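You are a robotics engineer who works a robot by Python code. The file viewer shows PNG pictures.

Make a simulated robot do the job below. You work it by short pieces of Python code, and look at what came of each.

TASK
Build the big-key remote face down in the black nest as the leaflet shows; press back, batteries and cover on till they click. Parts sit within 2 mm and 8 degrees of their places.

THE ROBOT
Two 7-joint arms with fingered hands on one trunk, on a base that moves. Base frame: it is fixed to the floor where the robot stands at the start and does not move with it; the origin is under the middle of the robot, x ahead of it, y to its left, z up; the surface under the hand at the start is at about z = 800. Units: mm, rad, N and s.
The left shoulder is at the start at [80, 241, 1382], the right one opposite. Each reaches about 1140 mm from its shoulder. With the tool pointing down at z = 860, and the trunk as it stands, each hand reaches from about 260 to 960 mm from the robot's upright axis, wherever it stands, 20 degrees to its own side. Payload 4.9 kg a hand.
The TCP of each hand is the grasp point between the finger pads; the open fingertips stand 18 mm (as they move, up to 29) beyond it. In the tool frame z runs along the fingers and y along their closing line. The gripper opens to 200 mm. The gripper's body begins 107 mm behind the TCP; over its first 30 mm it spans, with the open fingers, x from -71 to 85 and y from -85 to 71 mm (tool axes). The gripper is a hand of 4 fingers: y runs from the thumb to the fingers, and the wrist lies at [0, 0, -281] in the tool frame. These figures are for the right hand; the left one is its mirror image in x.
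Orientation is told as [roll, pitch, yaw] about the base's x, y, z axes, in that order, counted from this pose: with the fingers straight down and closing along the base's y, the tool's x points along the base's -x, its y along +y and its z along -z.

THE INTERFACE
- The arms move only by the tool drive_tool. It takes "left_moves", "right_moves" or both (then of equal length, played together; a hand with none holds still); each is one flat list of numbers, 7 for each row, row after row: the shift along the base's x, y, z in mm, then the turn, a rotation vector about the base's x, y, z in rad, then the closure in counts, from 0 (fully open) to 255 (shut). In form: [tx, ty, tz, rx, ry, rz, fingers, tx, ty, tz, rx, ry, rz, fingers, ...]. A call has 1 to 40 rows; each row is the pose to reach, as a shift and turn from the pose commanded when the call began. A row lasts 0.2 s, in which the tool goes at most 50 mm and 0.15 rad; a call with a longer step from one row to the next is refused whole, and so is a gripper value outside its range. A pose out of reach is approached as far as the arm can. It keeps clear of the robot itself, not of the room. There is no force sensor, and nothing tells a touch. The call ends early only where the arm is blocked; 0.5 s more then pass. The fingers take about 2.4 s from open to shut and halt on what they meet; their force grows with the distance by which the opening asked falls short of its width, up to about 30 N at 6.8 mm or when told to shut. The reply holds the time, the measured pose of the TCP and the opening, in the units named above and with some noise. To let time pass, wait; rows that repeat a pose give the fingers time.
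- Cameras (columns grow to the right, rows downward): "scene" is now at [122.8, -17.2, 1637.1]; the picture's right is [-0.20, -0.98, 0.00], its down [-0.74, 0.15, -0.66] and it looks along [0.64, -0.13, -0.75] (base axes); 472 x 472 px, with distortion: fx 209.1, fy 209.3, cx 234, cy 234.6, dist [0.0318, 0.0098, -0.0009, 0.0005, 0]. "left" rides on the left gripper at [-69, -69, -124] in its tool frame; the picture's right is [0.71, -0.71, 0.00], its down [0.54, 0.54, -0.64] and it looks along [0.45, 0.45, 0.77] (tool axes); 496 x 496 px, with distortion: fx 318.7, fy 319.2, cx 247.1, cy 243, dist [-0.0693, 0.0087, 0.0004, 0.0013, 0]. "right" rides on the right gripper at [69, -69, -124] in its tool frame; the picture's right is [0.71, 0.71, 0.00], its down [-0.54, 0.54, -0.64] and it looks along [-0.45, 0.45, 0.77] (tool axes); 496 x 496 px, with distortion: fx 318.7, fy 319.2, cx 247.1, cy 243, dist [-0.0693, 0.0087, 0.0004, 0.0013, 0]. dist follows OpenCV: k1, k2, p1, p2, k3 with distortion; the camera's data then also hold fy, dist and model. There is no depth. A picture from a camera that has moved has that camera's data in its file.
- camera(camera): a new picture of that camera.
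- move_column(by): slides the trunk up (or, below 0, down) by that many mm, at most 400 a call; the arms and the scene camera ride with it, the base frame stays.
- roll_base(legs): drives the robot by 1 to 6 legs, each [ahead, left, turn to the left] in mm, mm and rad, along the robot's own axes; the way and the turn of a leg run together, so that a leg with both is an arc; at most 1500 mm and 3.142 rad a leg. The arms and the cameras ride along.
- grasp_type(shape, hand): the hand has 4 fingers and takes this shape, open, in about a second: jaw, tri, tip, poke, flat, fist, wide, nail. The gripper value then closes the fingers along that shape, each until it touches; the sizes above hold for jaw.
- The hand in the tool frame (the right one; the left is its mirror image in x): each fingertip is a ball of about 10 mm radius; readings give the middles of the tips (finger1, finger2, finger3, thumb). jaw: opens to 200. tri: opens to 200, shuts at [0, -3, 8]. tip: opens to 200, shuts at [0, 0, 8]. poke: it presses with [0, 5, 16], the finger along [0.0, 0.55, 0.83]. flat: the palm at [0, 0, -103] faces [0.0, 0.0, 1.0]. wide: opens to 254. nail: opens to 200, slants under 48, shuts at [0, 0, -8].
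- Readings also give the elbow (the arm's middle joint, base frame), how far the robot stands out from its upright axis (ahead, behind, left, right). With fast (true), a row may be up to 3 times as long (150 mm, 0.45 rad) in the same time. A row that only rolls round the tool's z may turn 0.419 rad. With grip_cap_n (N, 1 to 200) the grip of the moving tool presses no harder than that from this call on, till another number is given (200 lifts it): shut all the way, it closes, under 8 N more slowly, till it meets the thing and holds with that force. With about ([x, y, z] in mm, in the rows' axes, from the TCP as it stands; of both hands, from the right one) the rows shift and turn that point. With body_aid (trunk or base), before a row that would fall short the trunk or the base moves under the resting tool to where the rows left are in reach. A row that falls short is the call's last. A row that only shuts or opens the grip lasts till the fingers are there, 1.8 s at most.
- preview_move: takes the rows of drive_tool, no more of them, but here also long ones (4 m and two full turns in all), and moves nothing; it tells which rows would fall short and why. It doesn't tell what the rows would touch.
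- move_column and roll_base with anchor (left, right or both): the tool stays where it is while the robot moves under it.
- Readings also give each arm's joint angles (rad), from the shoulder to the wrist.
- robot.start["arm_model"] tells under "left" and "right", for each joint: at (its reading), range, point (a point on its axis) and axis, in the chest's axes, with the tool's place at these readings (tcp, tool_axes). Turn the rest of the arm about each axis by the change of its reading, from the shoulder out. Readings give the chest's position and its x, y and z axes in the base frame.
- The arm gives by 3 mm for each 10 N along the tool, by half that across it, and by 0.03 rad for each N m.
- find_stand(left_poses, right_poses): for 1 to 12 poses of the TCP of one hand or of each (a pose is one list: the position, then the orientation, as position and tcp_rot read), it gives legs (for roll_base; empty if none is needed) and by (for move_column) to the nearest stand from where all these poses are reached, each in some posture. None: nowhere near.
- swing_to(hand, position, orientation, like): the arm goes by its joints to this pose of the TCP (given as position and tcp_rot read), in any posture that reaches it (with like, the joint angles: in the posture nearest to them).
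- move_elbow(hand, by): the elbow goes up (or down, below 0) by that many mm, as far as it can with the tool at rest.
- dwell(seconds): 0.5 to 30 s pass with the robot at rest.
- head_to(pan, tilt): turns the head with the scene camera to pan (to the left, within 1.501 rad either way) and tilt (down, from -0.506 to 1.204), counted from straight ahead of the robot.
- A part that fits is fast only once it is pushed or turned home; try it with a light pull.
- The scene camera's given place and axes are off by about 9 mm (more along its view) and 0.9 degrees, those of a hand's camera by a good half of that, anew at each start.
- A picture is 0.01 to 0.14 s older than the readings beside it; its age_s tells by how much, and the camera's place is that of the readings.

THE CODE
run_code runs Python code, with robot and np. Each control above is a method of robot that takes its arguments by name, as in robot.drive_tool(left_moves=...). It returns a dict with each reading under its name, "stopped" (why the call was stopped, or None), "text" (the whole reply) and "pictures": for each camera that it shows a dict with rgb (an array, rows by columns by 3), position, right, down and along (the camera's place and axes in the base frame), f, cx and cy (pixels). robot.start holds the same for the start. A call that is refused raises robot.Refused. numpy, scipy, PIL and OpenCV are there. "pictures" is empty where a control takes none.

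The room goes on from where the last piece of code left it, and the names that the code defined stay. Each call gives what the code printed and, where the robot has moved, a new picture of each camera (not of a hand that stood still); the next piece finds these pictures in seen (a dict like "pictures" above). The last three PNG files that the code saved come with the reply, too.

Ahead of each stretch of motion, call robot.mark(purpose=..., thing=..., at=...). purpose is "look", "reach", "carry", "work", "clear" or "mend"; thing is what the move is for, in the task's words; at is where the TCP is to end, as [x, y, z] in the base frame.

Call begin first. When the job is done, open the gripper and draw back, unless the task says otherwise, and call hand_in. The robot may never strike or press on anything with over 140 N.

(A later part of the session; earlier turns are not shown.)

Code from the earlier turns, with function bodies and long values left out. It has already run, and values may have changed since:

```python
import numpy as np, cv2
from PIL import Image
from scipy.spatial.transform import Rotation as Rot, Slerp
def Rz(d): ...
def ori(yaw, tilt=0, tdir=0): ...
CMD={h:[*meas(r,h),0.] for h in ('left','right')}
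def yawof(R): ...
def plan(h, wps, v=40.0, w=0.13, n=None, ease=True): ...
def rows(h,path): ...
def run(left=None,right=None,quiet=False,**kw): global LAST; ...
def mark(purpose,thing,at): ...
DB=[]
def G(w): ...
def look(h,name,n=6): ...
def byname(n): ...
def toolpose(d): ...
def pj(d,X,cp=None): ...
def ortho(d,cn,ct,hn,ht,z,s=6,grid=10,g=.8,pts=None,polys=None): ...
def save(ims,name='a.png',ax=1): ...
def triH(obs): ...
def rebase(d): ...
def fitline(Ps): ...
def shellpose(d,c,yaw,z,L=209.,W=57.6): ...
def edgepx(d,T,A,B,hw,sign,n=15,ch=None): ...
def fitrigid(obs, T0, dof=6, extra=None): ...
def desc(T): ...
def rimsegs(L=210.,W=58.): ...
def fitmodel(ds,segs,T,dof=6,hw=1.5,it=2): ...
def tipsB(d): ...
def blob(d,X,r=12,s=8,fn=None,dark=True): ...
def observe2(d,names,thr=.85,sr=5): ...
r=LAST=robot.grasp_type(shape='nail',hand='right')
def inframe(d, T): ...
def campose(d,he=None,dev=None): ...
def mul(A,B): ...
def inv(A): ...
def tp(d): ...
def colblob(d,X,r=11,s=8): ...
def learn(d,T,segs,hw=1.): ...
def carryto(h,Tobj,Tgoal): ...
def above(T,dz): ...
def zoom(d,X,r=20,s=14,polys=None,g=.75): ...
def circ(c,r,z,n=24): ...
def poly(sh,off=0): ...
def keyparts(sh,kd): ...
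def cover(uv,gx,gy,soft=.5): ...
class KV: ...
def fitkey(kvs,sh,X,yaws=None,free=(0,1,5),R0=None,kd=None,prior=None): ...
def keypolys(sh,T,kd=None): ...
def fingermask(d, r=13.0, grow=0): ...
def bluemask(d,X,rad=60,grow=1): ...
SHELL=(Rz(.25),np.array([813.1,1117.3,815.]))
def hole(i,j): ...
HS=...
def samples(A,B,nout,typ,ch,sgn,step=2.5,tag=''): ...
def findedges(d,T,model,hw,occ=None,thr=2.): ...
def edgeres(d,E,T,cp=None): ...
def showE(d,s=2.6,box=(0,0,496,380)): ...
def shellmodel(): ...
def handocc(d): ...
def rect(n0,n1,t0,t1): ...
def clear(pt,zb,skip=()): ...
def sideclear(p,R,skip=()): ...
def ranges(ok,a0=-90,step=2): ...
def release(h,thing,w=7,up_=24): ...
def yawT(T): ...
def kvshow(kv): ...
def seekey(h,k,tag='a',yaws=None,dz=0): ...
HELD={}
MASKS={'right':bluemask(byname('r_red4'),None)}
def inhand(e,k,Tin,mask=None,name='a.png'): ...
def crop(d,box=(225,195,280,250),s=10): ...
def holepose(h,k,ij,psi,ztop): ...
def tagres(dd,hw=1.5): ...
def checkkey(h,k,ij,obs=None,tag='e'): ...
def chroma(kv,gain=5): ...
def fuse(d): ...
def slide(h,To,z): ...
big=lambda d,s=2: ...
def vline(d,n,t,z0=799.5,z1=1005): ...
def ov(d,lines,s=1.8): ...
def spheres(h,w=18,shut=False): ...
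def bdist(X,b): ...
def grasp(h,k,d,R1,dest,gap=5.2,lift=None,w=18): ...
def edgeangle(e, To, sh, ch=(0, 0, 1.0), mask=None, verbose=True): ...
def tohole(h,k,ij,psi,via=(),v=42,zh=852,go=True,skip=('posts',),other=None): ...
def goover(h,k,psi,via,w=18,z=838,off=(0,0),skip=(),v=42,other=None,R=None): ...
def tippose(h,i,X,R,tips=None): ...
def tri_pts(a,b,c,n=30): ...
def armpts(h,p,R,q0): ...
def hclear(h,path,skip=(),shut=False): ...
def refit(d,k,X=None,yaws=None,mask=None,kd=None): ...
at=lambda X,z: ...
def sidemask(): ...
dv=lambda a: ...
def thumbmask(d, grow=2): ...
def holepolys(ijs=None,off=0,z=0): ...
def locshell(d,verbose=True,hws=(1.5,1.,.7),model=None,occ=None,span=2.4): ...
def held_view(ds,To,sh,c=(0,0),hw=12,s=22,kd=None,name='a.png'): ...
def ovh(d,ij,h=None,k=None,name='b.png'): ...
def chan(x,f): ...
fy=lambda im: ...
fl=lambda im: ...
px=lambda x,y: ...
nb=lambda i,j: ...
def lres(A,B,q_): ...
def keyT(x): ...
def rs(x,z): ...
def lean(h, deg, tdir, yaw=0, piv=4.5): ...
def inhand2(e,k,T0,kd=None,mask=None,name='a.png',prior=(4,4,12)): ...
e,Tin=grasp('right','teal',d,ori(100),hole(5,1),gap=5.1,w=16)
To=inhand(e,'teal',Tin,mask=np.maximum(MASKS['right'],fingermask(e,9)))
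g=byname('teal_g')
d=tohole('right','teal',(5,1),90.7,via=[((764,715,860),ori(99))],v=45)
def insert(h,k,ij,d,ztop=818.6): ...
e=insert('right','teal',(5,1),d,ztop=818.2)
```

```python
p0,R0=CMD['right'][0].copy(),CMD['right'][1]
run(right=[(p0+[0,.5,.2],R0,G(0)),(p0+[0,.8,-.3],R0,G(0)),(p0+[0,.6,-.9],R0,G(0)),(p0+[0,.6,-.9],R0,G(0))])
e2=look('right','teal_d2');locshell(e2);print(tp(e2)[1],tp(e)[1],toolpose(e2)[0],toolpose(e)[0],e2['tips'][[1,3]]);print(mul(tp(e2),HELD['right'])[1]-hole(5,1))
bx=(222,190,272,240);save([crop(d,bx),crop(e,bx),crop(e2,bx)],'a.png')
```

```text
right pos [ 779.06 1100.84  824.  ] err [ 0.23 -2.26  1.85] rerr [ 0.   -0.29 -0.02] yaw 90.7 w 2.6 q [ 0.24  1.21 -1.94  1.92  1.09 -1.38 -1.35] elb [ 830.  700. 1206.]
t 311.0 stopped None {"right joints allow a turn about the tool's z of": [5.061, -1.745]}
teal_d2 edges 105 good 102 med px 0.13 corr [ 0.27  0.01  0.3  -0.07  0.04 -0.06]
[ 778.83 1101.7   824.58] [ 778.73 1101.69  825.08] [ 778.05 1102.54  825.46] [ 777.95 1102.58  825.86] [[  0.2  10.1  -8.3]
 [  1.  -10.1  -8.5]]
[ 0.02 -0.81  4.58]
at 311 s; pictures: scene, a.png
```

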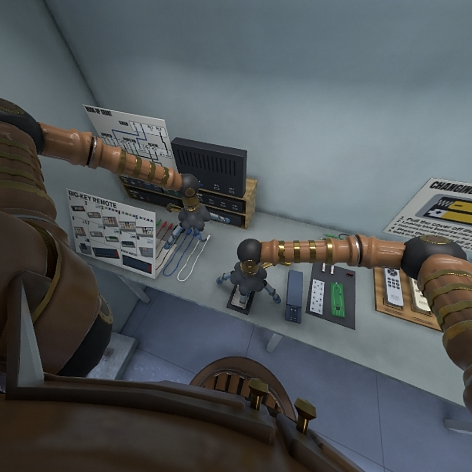

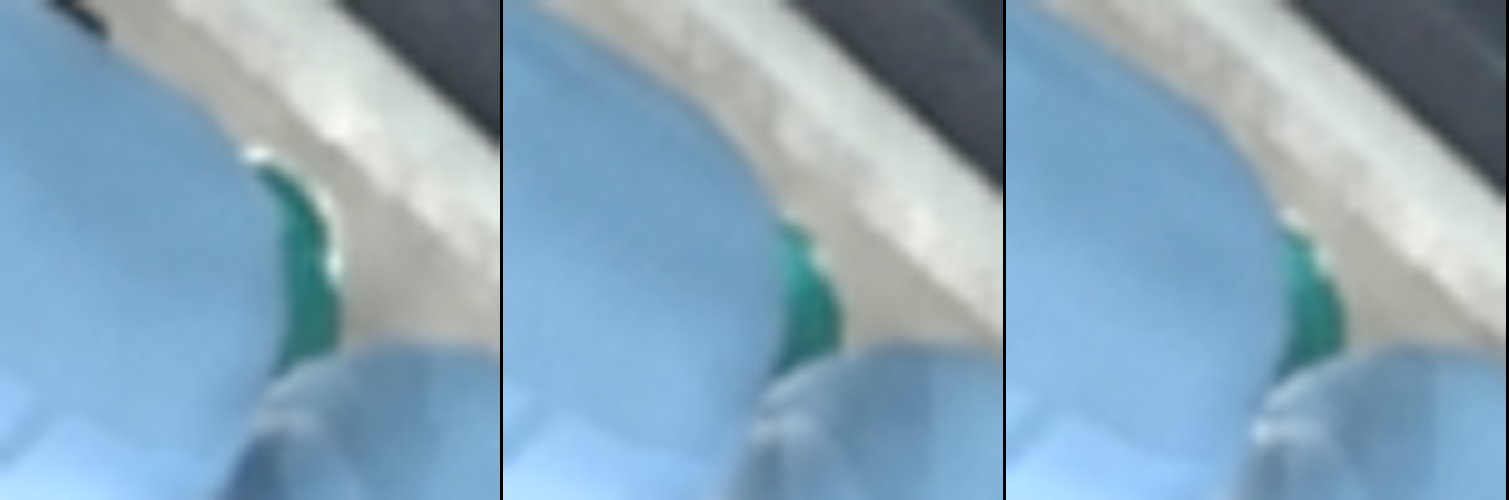

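```python
p1=p0+[0,.6,4.2];mark('mend','teal key',p0)
run(right=[(p1-[0,0,1.5],R0,G(0)),(p1,R0,G(0)),(p1,R0,G(0))])
e3=look('right','teal_d3',16);locshell(e3);print(tp(e3)[1],e3['tips'][[1,3]]);print(mul(tp(e3),HELD['right'])[1]-hole(5,1))
bx=(235,200,270,235);save([crop(byname('teal_b'),bx,14),crop(e2,bx,14),crop(e3,bx,14)],'a.png')
save([zoom(e3,hole(5,1),24,14,holepolys([(5,1)])+keypolys('circ',mul(tp(e3),HELD['right']))[::2])],'b.png')
```

```text
right pos [ 776.46 1102.71  828.  ] err [-2.38 -0.4   0.75] rerr [-0.11 -0.29 -0.02] yaw 90.7 w 1.9 q [ 0.24  1.21 -1.93  1.92  1.09 -1.38 -1.35] elb [ 826.  703. 1207.]
t 311.8 stopped None {"right joints allow a turn about the tool's z of": [4.887, -1.745]}
teal_d3 edges 109 good 108 med px 0.12 corr [ 0.8  -0.03  0.38 -0.05  0.01 -0.01]
[ 777.74 1103.16  826.81] [[  0.1  10.   -7.9]
 [ -0.4 -10.1  -8. ]]
[-1.07  0.65  6.8 ]
at 312 s; pictures: scene, a.png, b.png
```

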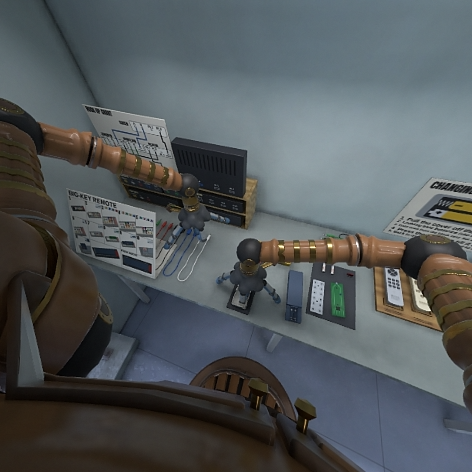

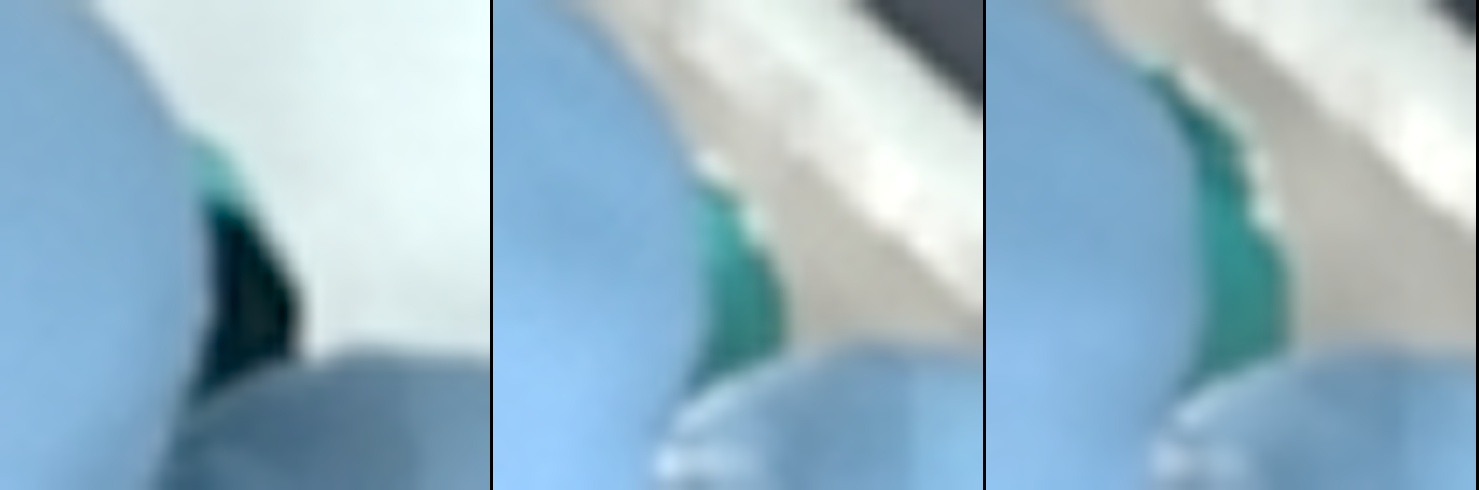

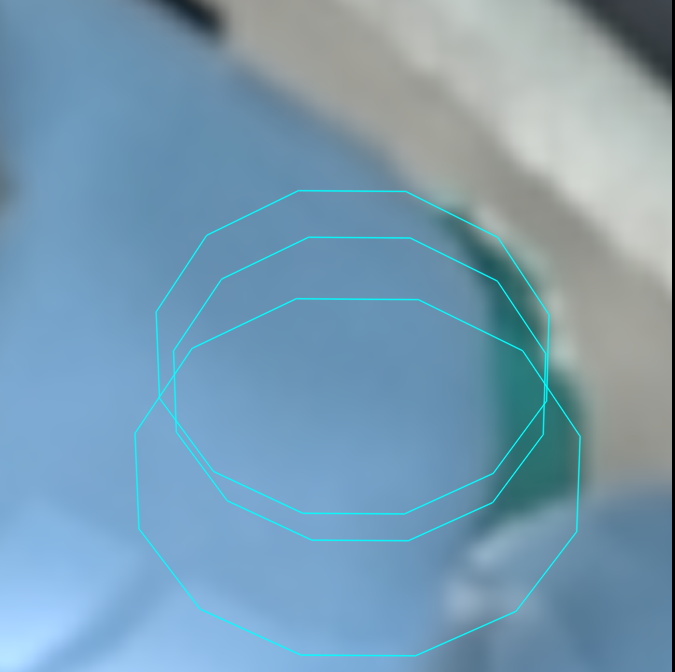

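```python
rebase(e3);p2=CMD['right'][0].copy();R2=CMD['right'][1]
run(right=[(p2+[.2,-.2,-1],R2,G(0)),(p2+[.4,-.3,-2.2],R2,G(0)),(p2+[.4,-.3,-3.2],R2,G(0)),(p2+[.4,-.3,-3.2],R2,G(0))])
e4=look('right','teal_d4',16);locshell(e4);print(tp(e4)[1],e4['tips'][[1,3]]);print(mul(tp(e4),HELD['right'])[1]-hole(5,1))
save([crop(e2,bx,14),crop(e3,bx,14),crop(e4,bx,14)],'a.png')
save([zoom(e4,hole(5,1),24,14,holepolys([(5,1)])+keypolys('circ',mul(tp(e4),HELD['right']))[::2])],'b.png')
```

```text
rebase right [ 777.74 1103.16  826.81] shift [-1.1   0.06 -0.44] [-0.18 -0.25 -0.06]
right pos [ 778.21 1103.26  826.5 ] err [0.07 0.4  2.89] rerr [ 0.07 -0.04  0.03] yaw 90.7 w 2.3 q [ 0.24  1.21 -1.93  1.92  1.09 -1.38 -1.35] elb [ 828.  700. 1206.]
t 312.6 stopped None {"right joints allow a turn about the tool's z of": [5.061, -1.745]}
teal_d4 edges 108 good 108 med px 0.12 corr [ 0.31 -1.08 -0.27 -0.08  0.    0.  ]
[ 778.51 1102.15  825.31] [[ -0.4  10.3  -9.3]
 [ -0.4 -10.1  -8. ]]
[-0.3  -0.37  5.3 ]
at 313 s; pictures: scene, a.png, b.png
```

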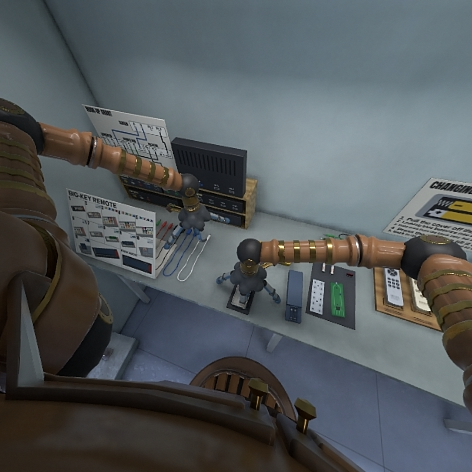

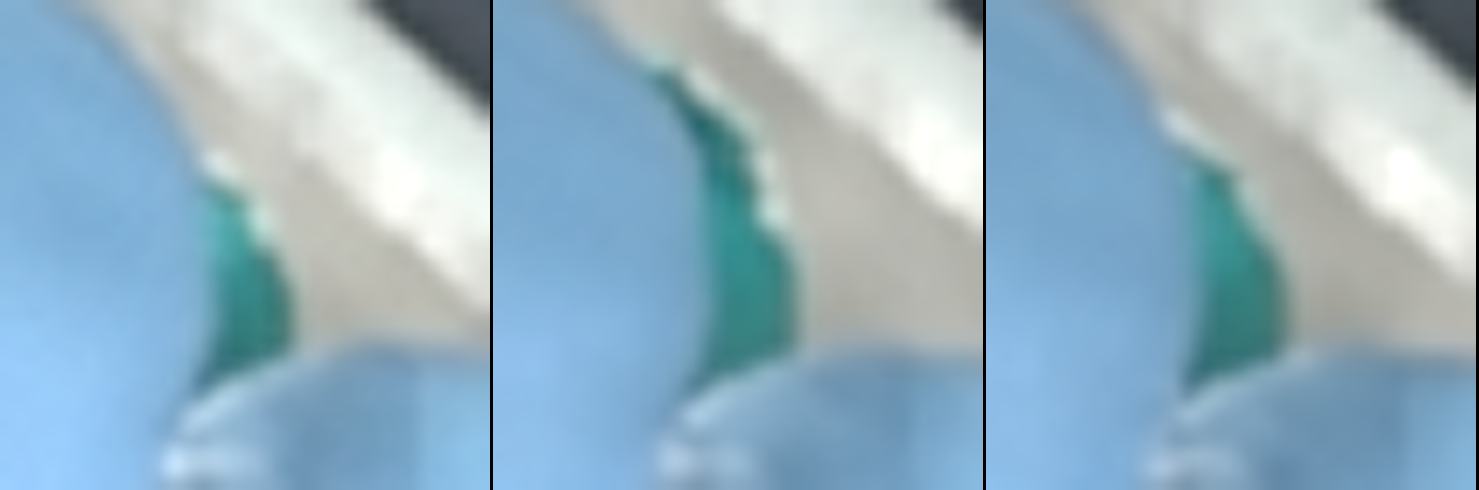

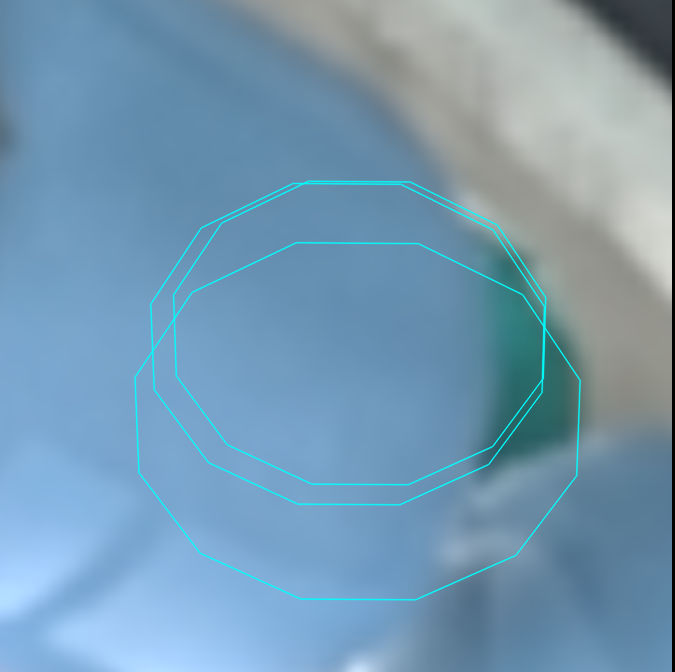

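```python
p3=CMD['right'][0]+[.2,.7,0]
run(right=[(p3+[0,0,z],R2,G(0)) for z in (3.4,3.4,2.4,1.2,0,0)])
e5=look('right','teal_d5',16);locshell(e5);print(tp(e5)[1],e5['tips'][[1,3]]);print(mul(tp(e5),HELD['right'])[1]-hole(5,1))
save([crop(e3,bx,14),crop(e4,bx,14),crop(e5,bx,14)],'a.png')
save([zoom(e5,hole(5,1),24,14,holepolys([(5,1)])+keypolys('circ',mul(tp(e5),HELD['right']))[::2])],'b.png')
```

```text
right pos [ 778.13 1103.98  823.9 ] err [-0.21  0.41  0.29] rerr [0.18 0.02 0.03] yaw 90.7 w 1.8 q [ 0.23  1.21 -1.93  1.92  1.09 -1.38 -1.35] elb [ 828.  706. 1204.]
t 314.4 stopped None {"right joints allow a turn about the tool's z of": [5.061, -1.745]}
teal_d5 edges 106 good 106 med px 0.12 corr [ 0.49  0.04  0.72 -0.06 -0.02  0.03]
[ 778.67 1104.    823.71] [[-1.   7.5 -9.9]
 [-0.3 -9.6 -9.5]]
[-0.15  1.48  3.7 ]
at 316 s; pictures: scene, a.png, b.png
```

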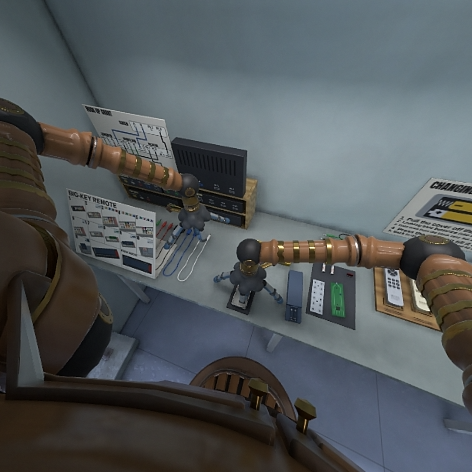

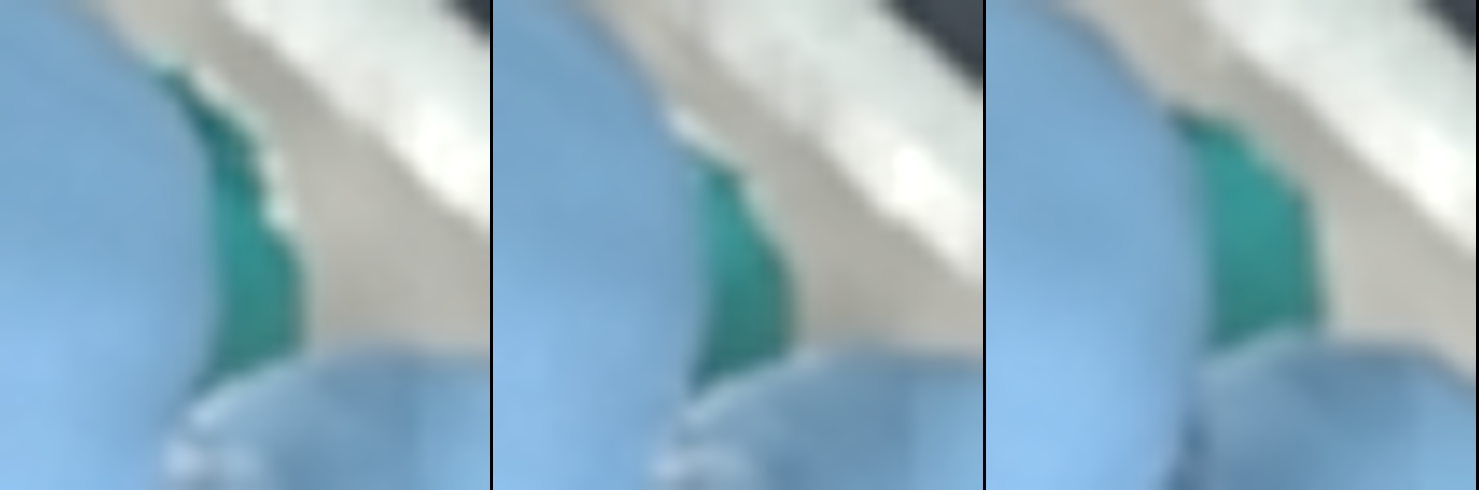

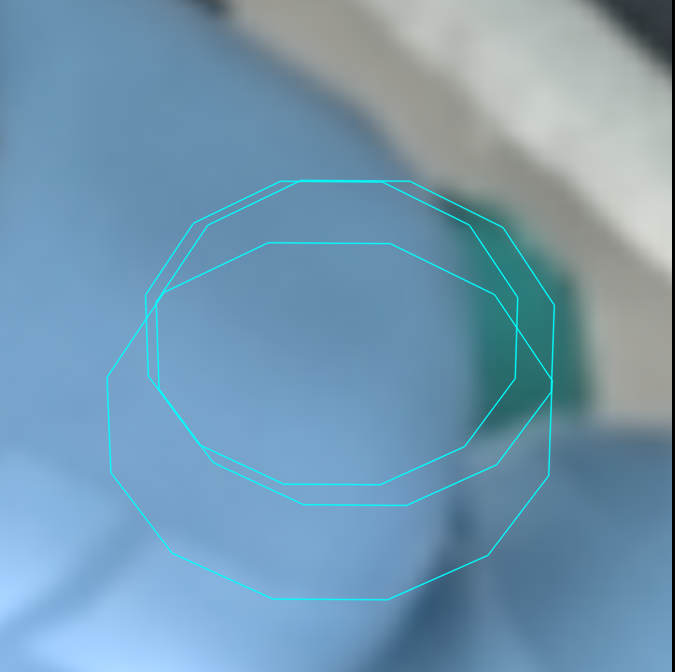

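```python
p0,R0=CMD['right'][0].copy(),CMD['right'][1];mark('clear','teal key',p0+[0,0,30])
run(right=[(p0+[0,0,1.5],R0,G(12)),(p0+[0,0,3],R0,G(12)),(p0+[0,0,7],R0,G(12)),(p0+[0,0,16],R0,G(12)),(p0+[0,0,26],R0,G(12)),(p0+[0,0,31],R0,G(12))],grip_cap_n=10)
d=checkkey('right','teal',(5,1));rebase(d)
def seated(): return sum([keypolys(sh,(SHELL[0]@Rz(y0),hole(*ij)+[0,0,1.2]))[:2] for ij,(sh,y0) in HS.items()],[])
save([ov(d,[np.vstack([p,p[:1]]) for p in seated()],4)[:1200,:1400]],'b.png')
```

```text
right pos [ 778.19 1104.68  855.3 ] err [-0.14  1.12  0.69] rerr [ 0.18 -0.04  0.03] yaw 90.7 w 11.4 q [ 0.24  1.24 -1.89  1.96  1.13 -1.42 -1.34] elb [ 832.  697. 1219.]
t 317.7 stopped None {"right joints allow a turn about the tool's z of": [4.887, -1.745]}
teal_e edges 103 good 103 med px 0.13 corr [-0.6  -0.92 -0.18 -0.03  0.03 -0.05]
rebase right [ 777.75 1103.77  854.3 ] shift [-0.58  0.21 -0.31] [ 0.08 -0.05  0.05]
at 318 s; pictures: scene, right, a.png, b.png
```

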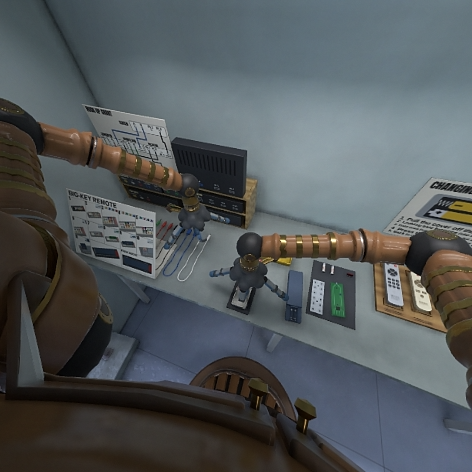

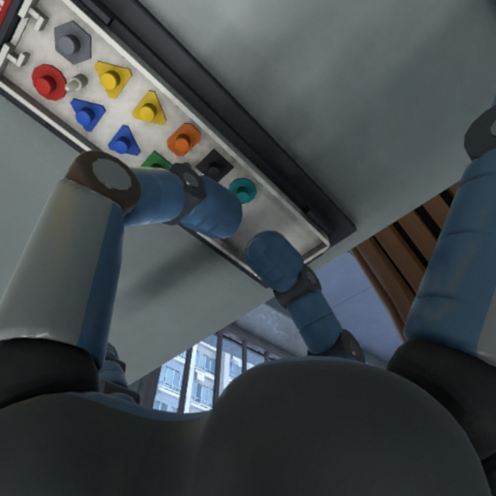

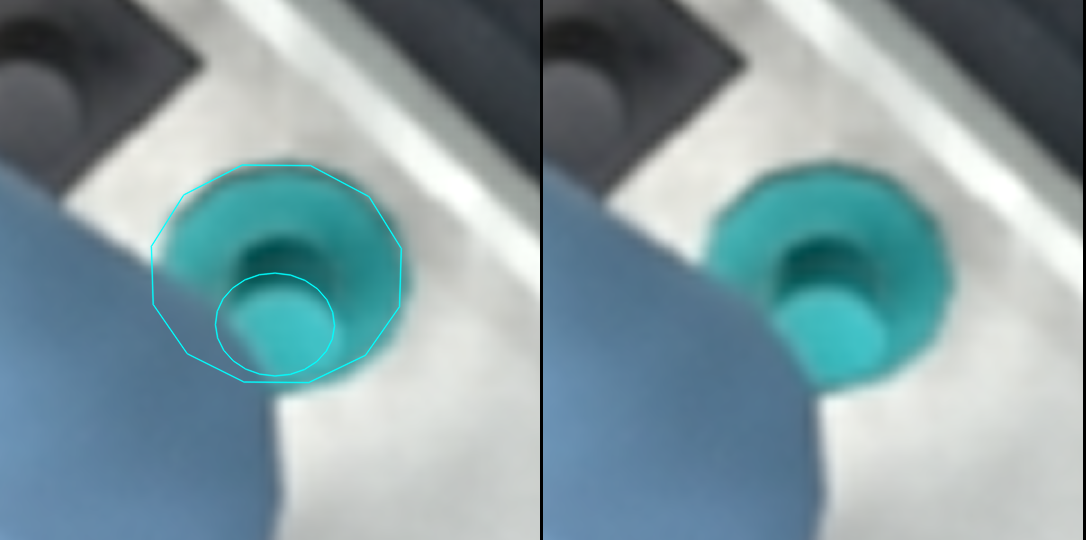

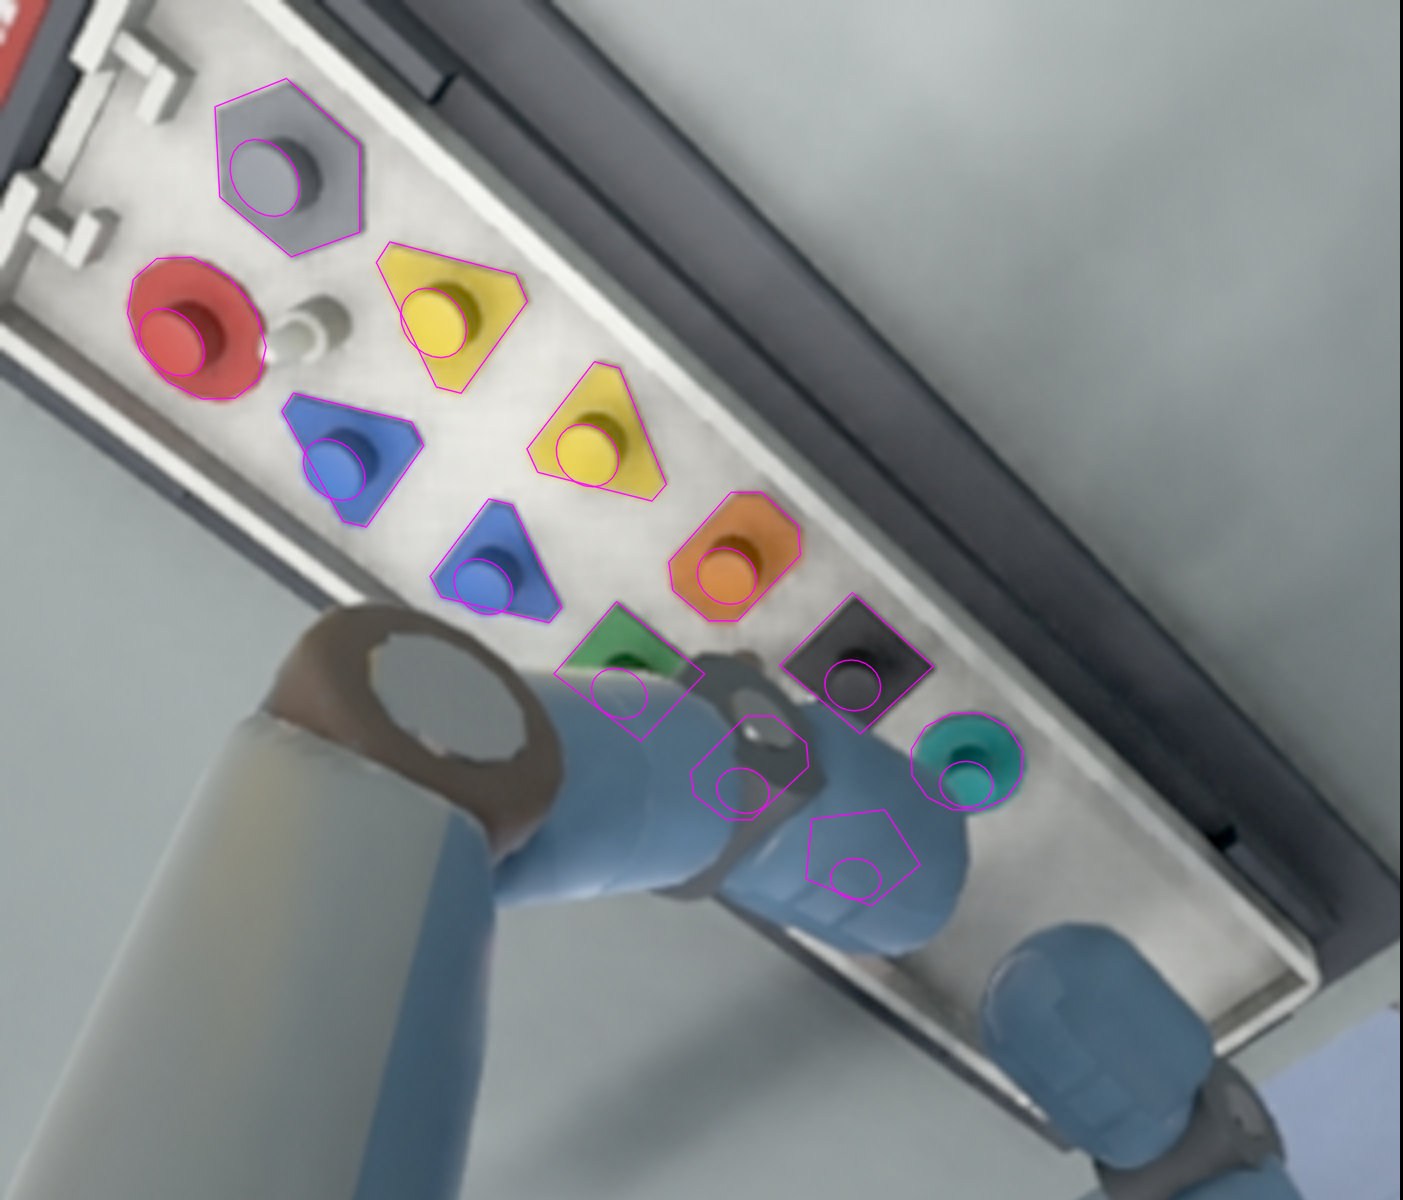

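```python
SH_=lambda x,y,z=0:SHELL[0]@[x,y,z]+SHELL[1]
Xw=SH_(100,0,3)
names=['yel_m1','yel_d2','green_d','blue2_c','gray_c','gray_e','teal_e','yel2_a']
ims=[zoom(byname(n),Xw,40,5) for n in names]
save(ims[:4],'t1.png');save(ims[4:],'t2.png');save([np.array(Image.open('t1.png')),np.array(Image.open('t2.png'))],'a.png',ax=0)
W0=np.array([997,717,806.])
for n in ['r_wait','yel_b','r_hi','r_p1','r_start','teal_a','black_a']:
    x=byname(n);print(n,pj(x,W0),campose(x)[0])
ims=[zoom(byname(n),W0,36,7) for n in ['r_wait','r_p1','r_hi']];save(ims,'b.png')
```

```text
r_wait [381.16 191.42] [1107.93  648.12  973.64]
yel_b [ 6.56e+08 -4.65e+08] [ 835.67 1111.17  985.58]
r_hi [260.84  33.1 ] [ 974.57  663.56 1354.45]
r_p1 [265.51  46.63] [ 974.13  661.76 1223.94]
r_start [138.96 326.89] [ 708.34  148.91 1224.46]
teal_a [-340.3  -287.68] [844.8  610.58 975.26]
black_a [  -7949.47 -915425.39] [831.8  759.3  972.68]
at 318 s; pictures: t2.png, a.png, b.png
```

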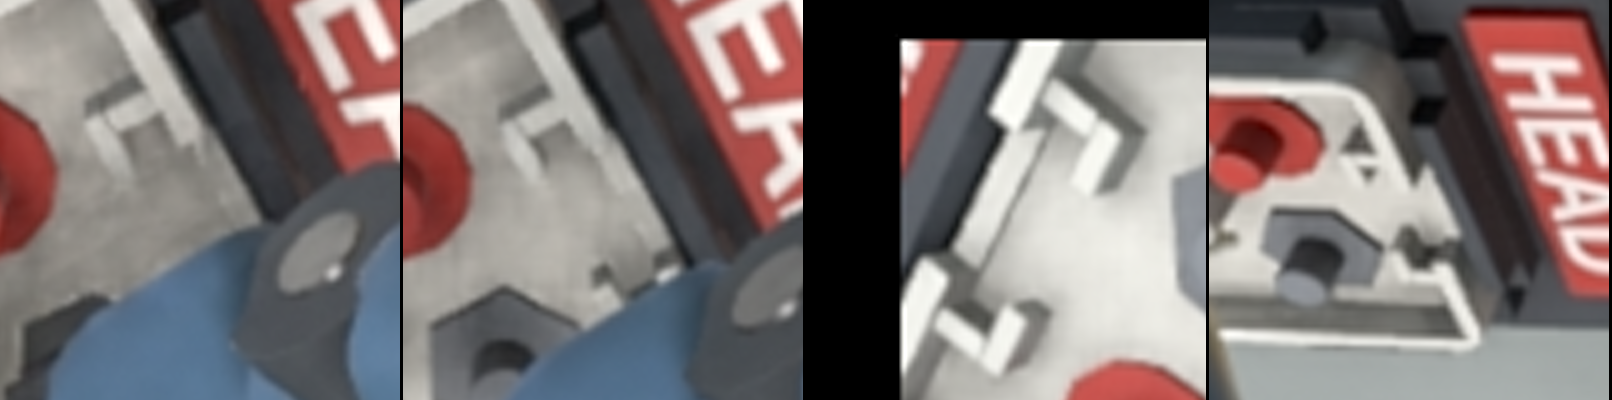

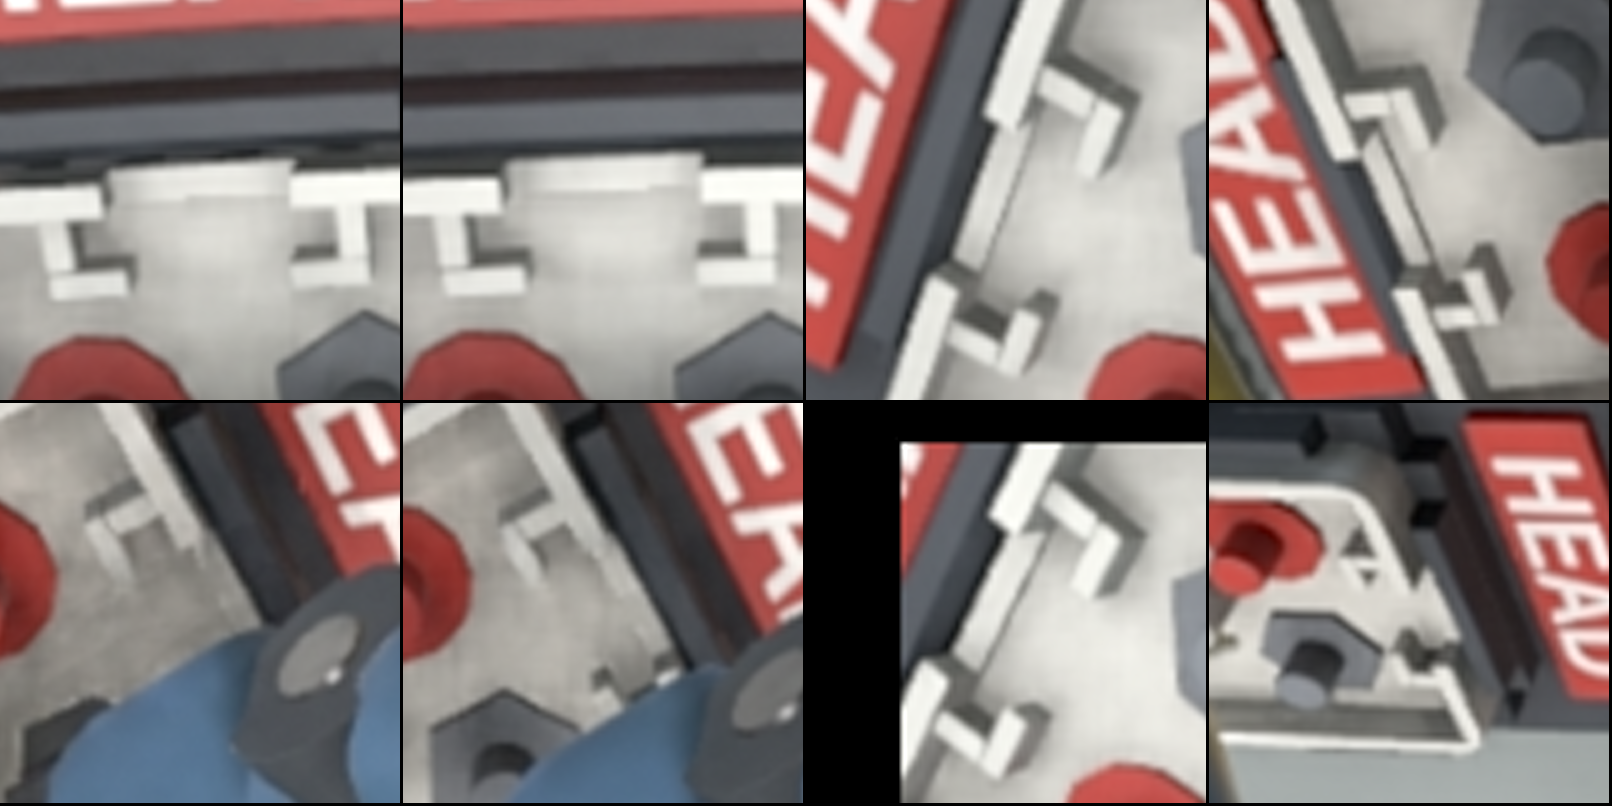

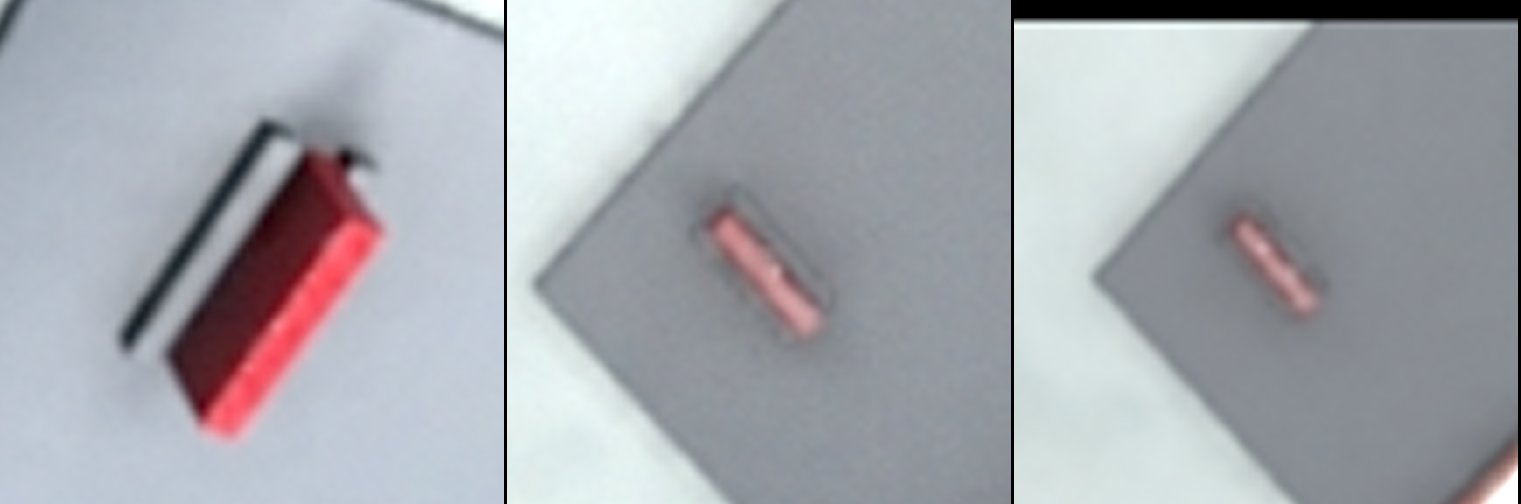

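```python
def zpx(d,X,r,s):
    u0=pj(d,X);x0,y0=int(u0[0])-r,int(u0[1])-r;return lambda x,y:np.array([x0+(x+.5)/s-.5,y0+(y+.5)/s-.5])
A_,B_,C_=byname('yel_m1'),byname('green_d'),byname('teal_e');pa,pb,pc=[zpx(x,Xw,40,5) for x in (A_,B_,C_)]
toS=lambda X:SHELL[0].T@(np.array(X)-SHELL[1])
for nm,a_,b_,c_ in (('L rear inner end, back corner',(128,295),(1040-806,315),(1028-806,718-403)),('R rear inner end back',(293,286),(1100-806,178),(1095-806,597-403)),('L wall end inner',(103,219),(955-806,283),(946-806,674-403)),('R wall end outer',(292,172),(987-806,115),(990-806,518-403))):
    X,er=triH([(A_,pa(*a_)),(B_,pb(*b_)),(C_,pc(*c_))]);print(nm,toS(X),er)
ims=[ortho(inframe(x,SHELL),98,0,9,18,z,18,5) for x,z in ((A_,6),(B_,6),(byname('blue2_c'),6))];save(ims,'a.png',ax=0)
a_=byname('r_wait');b_=byname('r_p1');qa=zpx(a_,W0,36,7);qb=zpx(b_,W0,36,7)
for u1,u2 in (((372,225),(720-507,217)),((218,432),(810-507,330))): print(triH([(a_,qa(*u1)),(b_,qb(*u2))]))
print([ (i,x['name']) for i,x in enumerate(DB) if x['h']=='right' and (lambda u:(u>5).all() and (u<[490,360]).all() and ((W0-campose(x)[0])@campose(x)[1])[2]>50 and np.abs(((W0-campose(x)[0])@campose(x)[1])[:2]).max()<((W0-campose(x)[0])@campose(x)[1])[2])(pj(x,W0))])
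```

```text
L rear inner end, back corner [93.88  6.67  5.62] [0.44 0.36 0.35]
R rear inner end back [93.65 -7.46  4.96] [0.27 0.24 0.2 ]
L wall end inner [100.79   7.27   7.44] [0.5  0.51 0.17]
R wall end outer [103.12  -8.12   6.89] [0.27 0.12 0.35]
(array([997.47, 706.14, 817.69]), array([0.17, 0.17]))
(array([998.15, 727.97, 818.23]), array([0., 0.]))
[(0, 'r_hi'), (1, 'r_shell_hi'), (5, 'r_start'), (6, 'r_p1'), (7, 'r_p2'), (58, 'r_wait'), (83, 'yel_a'), (84, 'yel_g'), (85, 'yel_b')]
at 318 s; pictures: a.png
```

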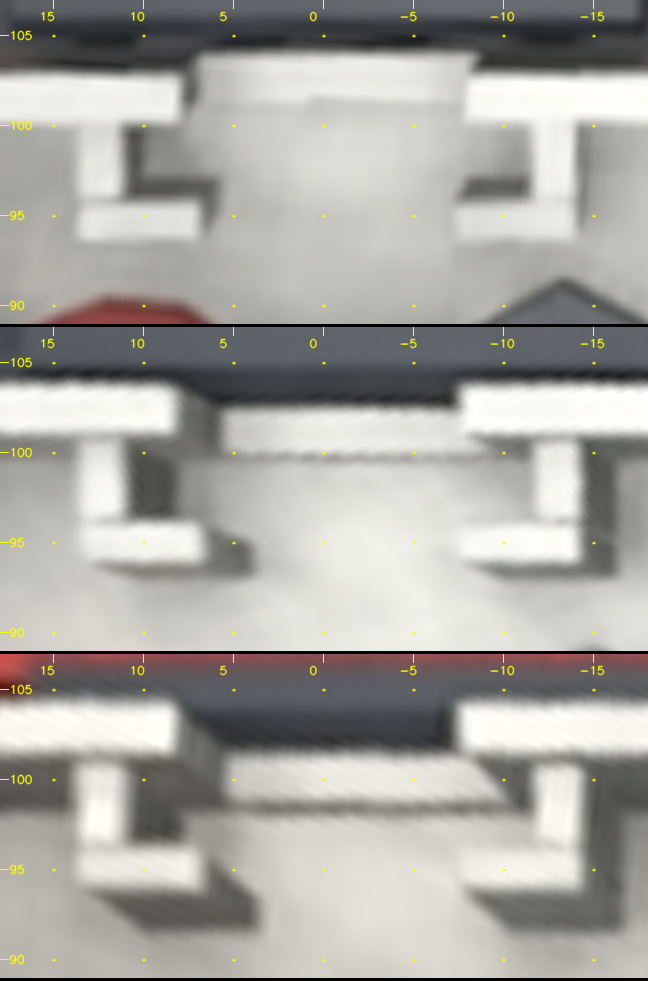

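```python
Xwin=np.array([997.8,717,817.9]);mark('reach','IR window',Xwin)
pl=plan('right',[((800,1060,868),ori(80),G(16)),((960,780,868),ori(12),G(24)),(Xwin+[0,0,19],ori(0),G(24))],v=45,w=.14)
c=hclear('right',pl);print(len(pl),c);t=robot.preview_move(right_moves=rows('right',pl))['text'];assert t.startswith('every'),t
run(right=pl+pl[-1:],grip_cap_n=10);d=look('right','win_a',12);fuse(d)
save([zoom(d,Xwin-[0,0,8],40,9),ortho(d,998,717,14,18,817.9,22,5)],'a.png')
```

```text
14 {'posts': (34.4, 0), 'tray': (48.0, 5), 'remotes': (47.5, 13)}
right pos [997.57 717.44 836.9 ] err [-0.23  0.44  0.  ] rerr [ 0.06 -0.11 -0.04] yaw -0.0 w 21.6 q [ 0.95  1.21 -1.81  1.7   1.17 -1.39 -0.74] elb [ 690.  445. 1207.]
t 321.6 stopped None {"right joints allow a turn about the tool's z of": [4.363, -2.269]}
at 322 s; pictures: scene, right, a.png
```

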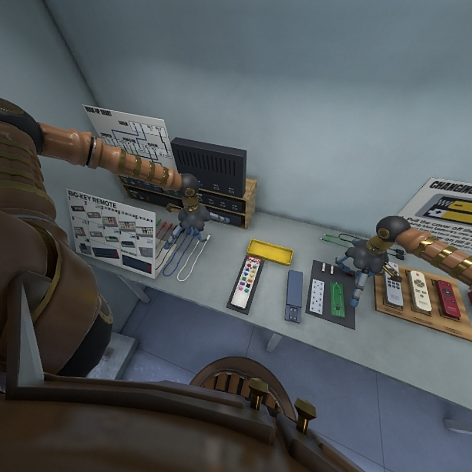

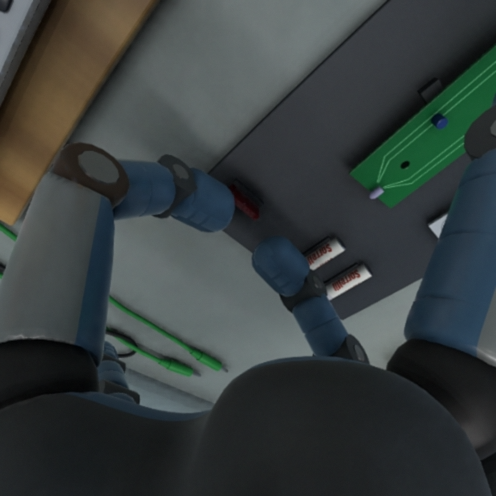

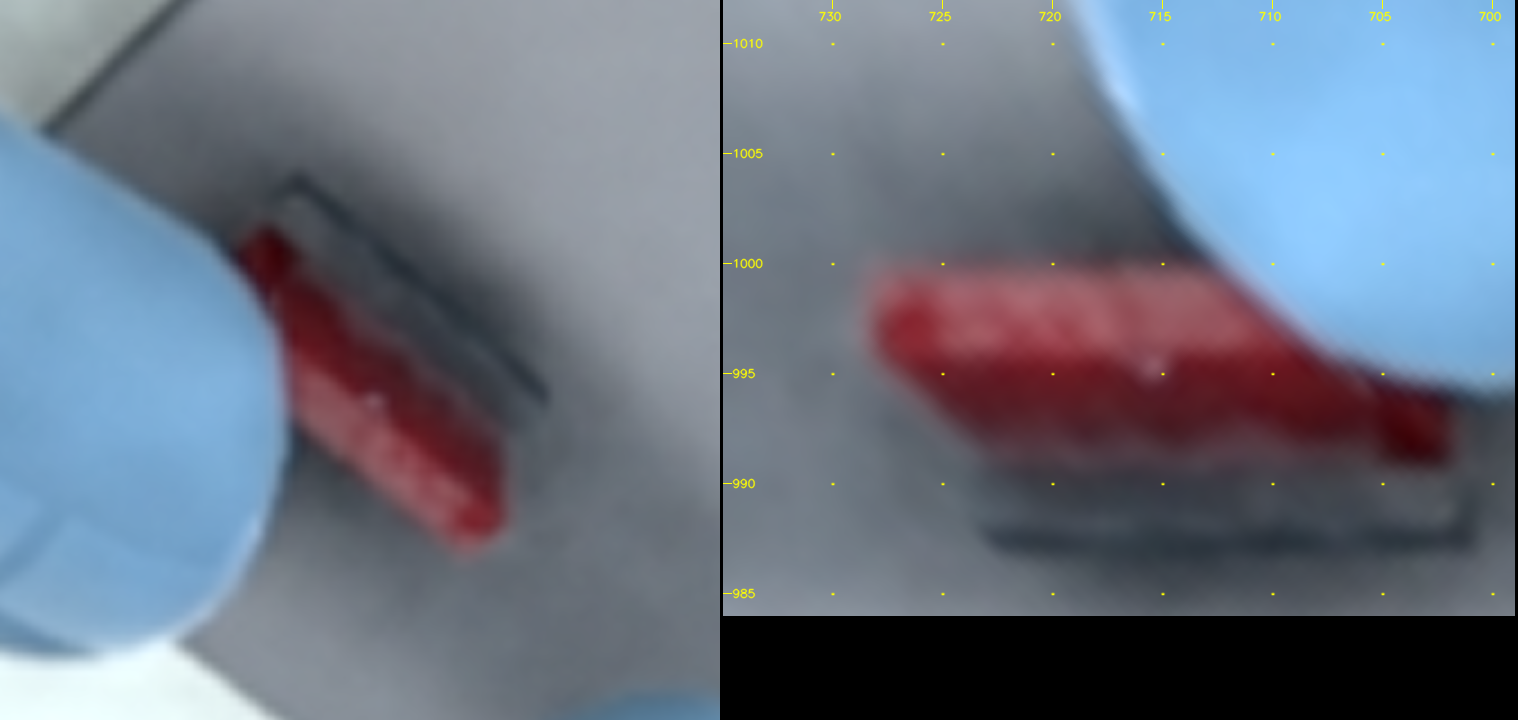

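```python
ya=byname('yel_a');rw=byname('r_wait')
ims=[ortho(x,998,717,12,17,817.9,22,5) for x in (d,rw,ya)];save(ims,'a.png',ax=0)
print([campose(x)[0] for x in (d,rw,ya)])
save([ortho(x,995,730,40,45,801.5,7,10) for x in (d,rw)],'b.png')
```

```text
[array([924.72, 646.54, 969.91]), array([1107.93,  648.12,  973.64]), array([1107.96,  649.05,  973.57])]
at 322 s; pictures: a.png, b.png
```

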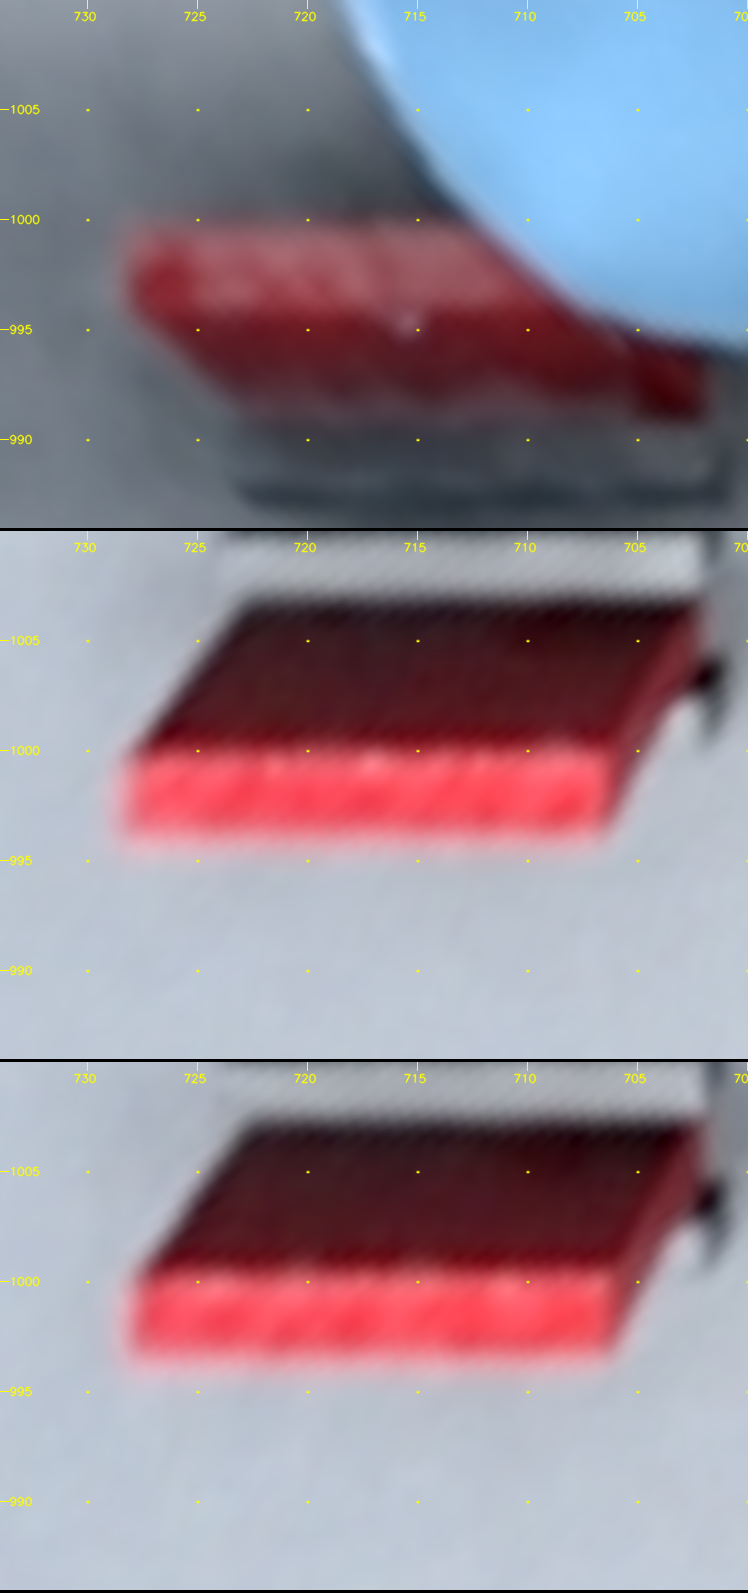

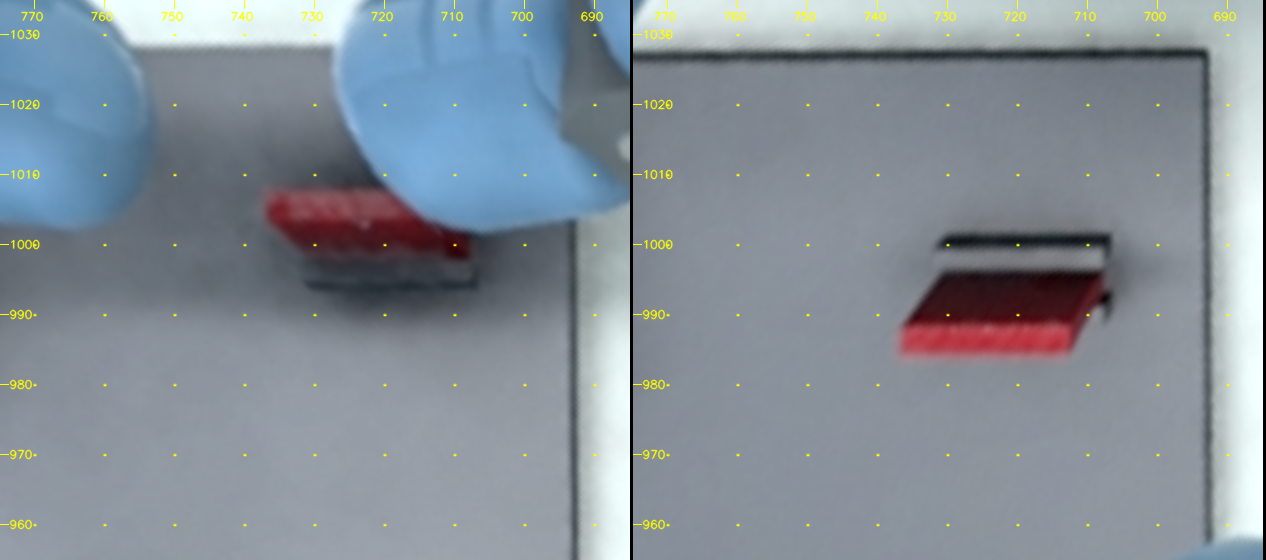

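```python
WIN=(Rz(0.),np.array([997.5,717.1,818.3]));WD=np.array([2.,11.,16.6])
def winpolys(T):
    c=np.array([[1,1],[1,-1],[-1,-1],[-1,1]])*WD[:2]
    return [np.c_[c,np.full(4,z)]@T[0].T+T[1] for z in (0,-WD[2])]
rebase(d);R1=ori(0);pg=WIN[1]-[0,0,2.2];p0=CMD['right'][0].copy();gw=G(9)
path=[(pg+(p0-pg)*[1-u_,1-u_,s_],R1,G(24)) for s_,u_ in ((.75,.6),(.45,1),(.2,1),(.05,1),(0,1))]+[(pg,R1,gw)]*2
run(right=path,grip_cap_n=5);g=look('right','win_g',6);fuse(g);print(g['tips'],tp(g)[1])
save([zoom(g,WIN[1]-[0,0,8],36,10,winpolys(WIN))],'a.png')
```

```text
rebase right [998.04 717.16 836.13] shift [ 0.24  0.16 -0.77] [ 0.08 -0.18  0.01]
right pos [996.01 716.65 817.8 ] err [-1.49 -0.45  1.7 ] rerr [ 0.06 -0.11 -0.04] yaw -0.0 w 13.7 q [ 0.95  1.19 -1.83  1.67  1.15 -1.37 -0.75] elb [ 692.  448. 1197.]
t 324.1 stopped None {"right joints allow a turn about the tool's z of": [4.363, -2.269]}
[[ 130.6   -0.2   -0.7]
 [   0.2   16.6   -7.1]
 [-132.1    0.    -1.9]
 [  -0.3  -16.2   -7. ]] [995.95 717.65 816.66]
at 324 s; pictures: scene, right, a.png
```

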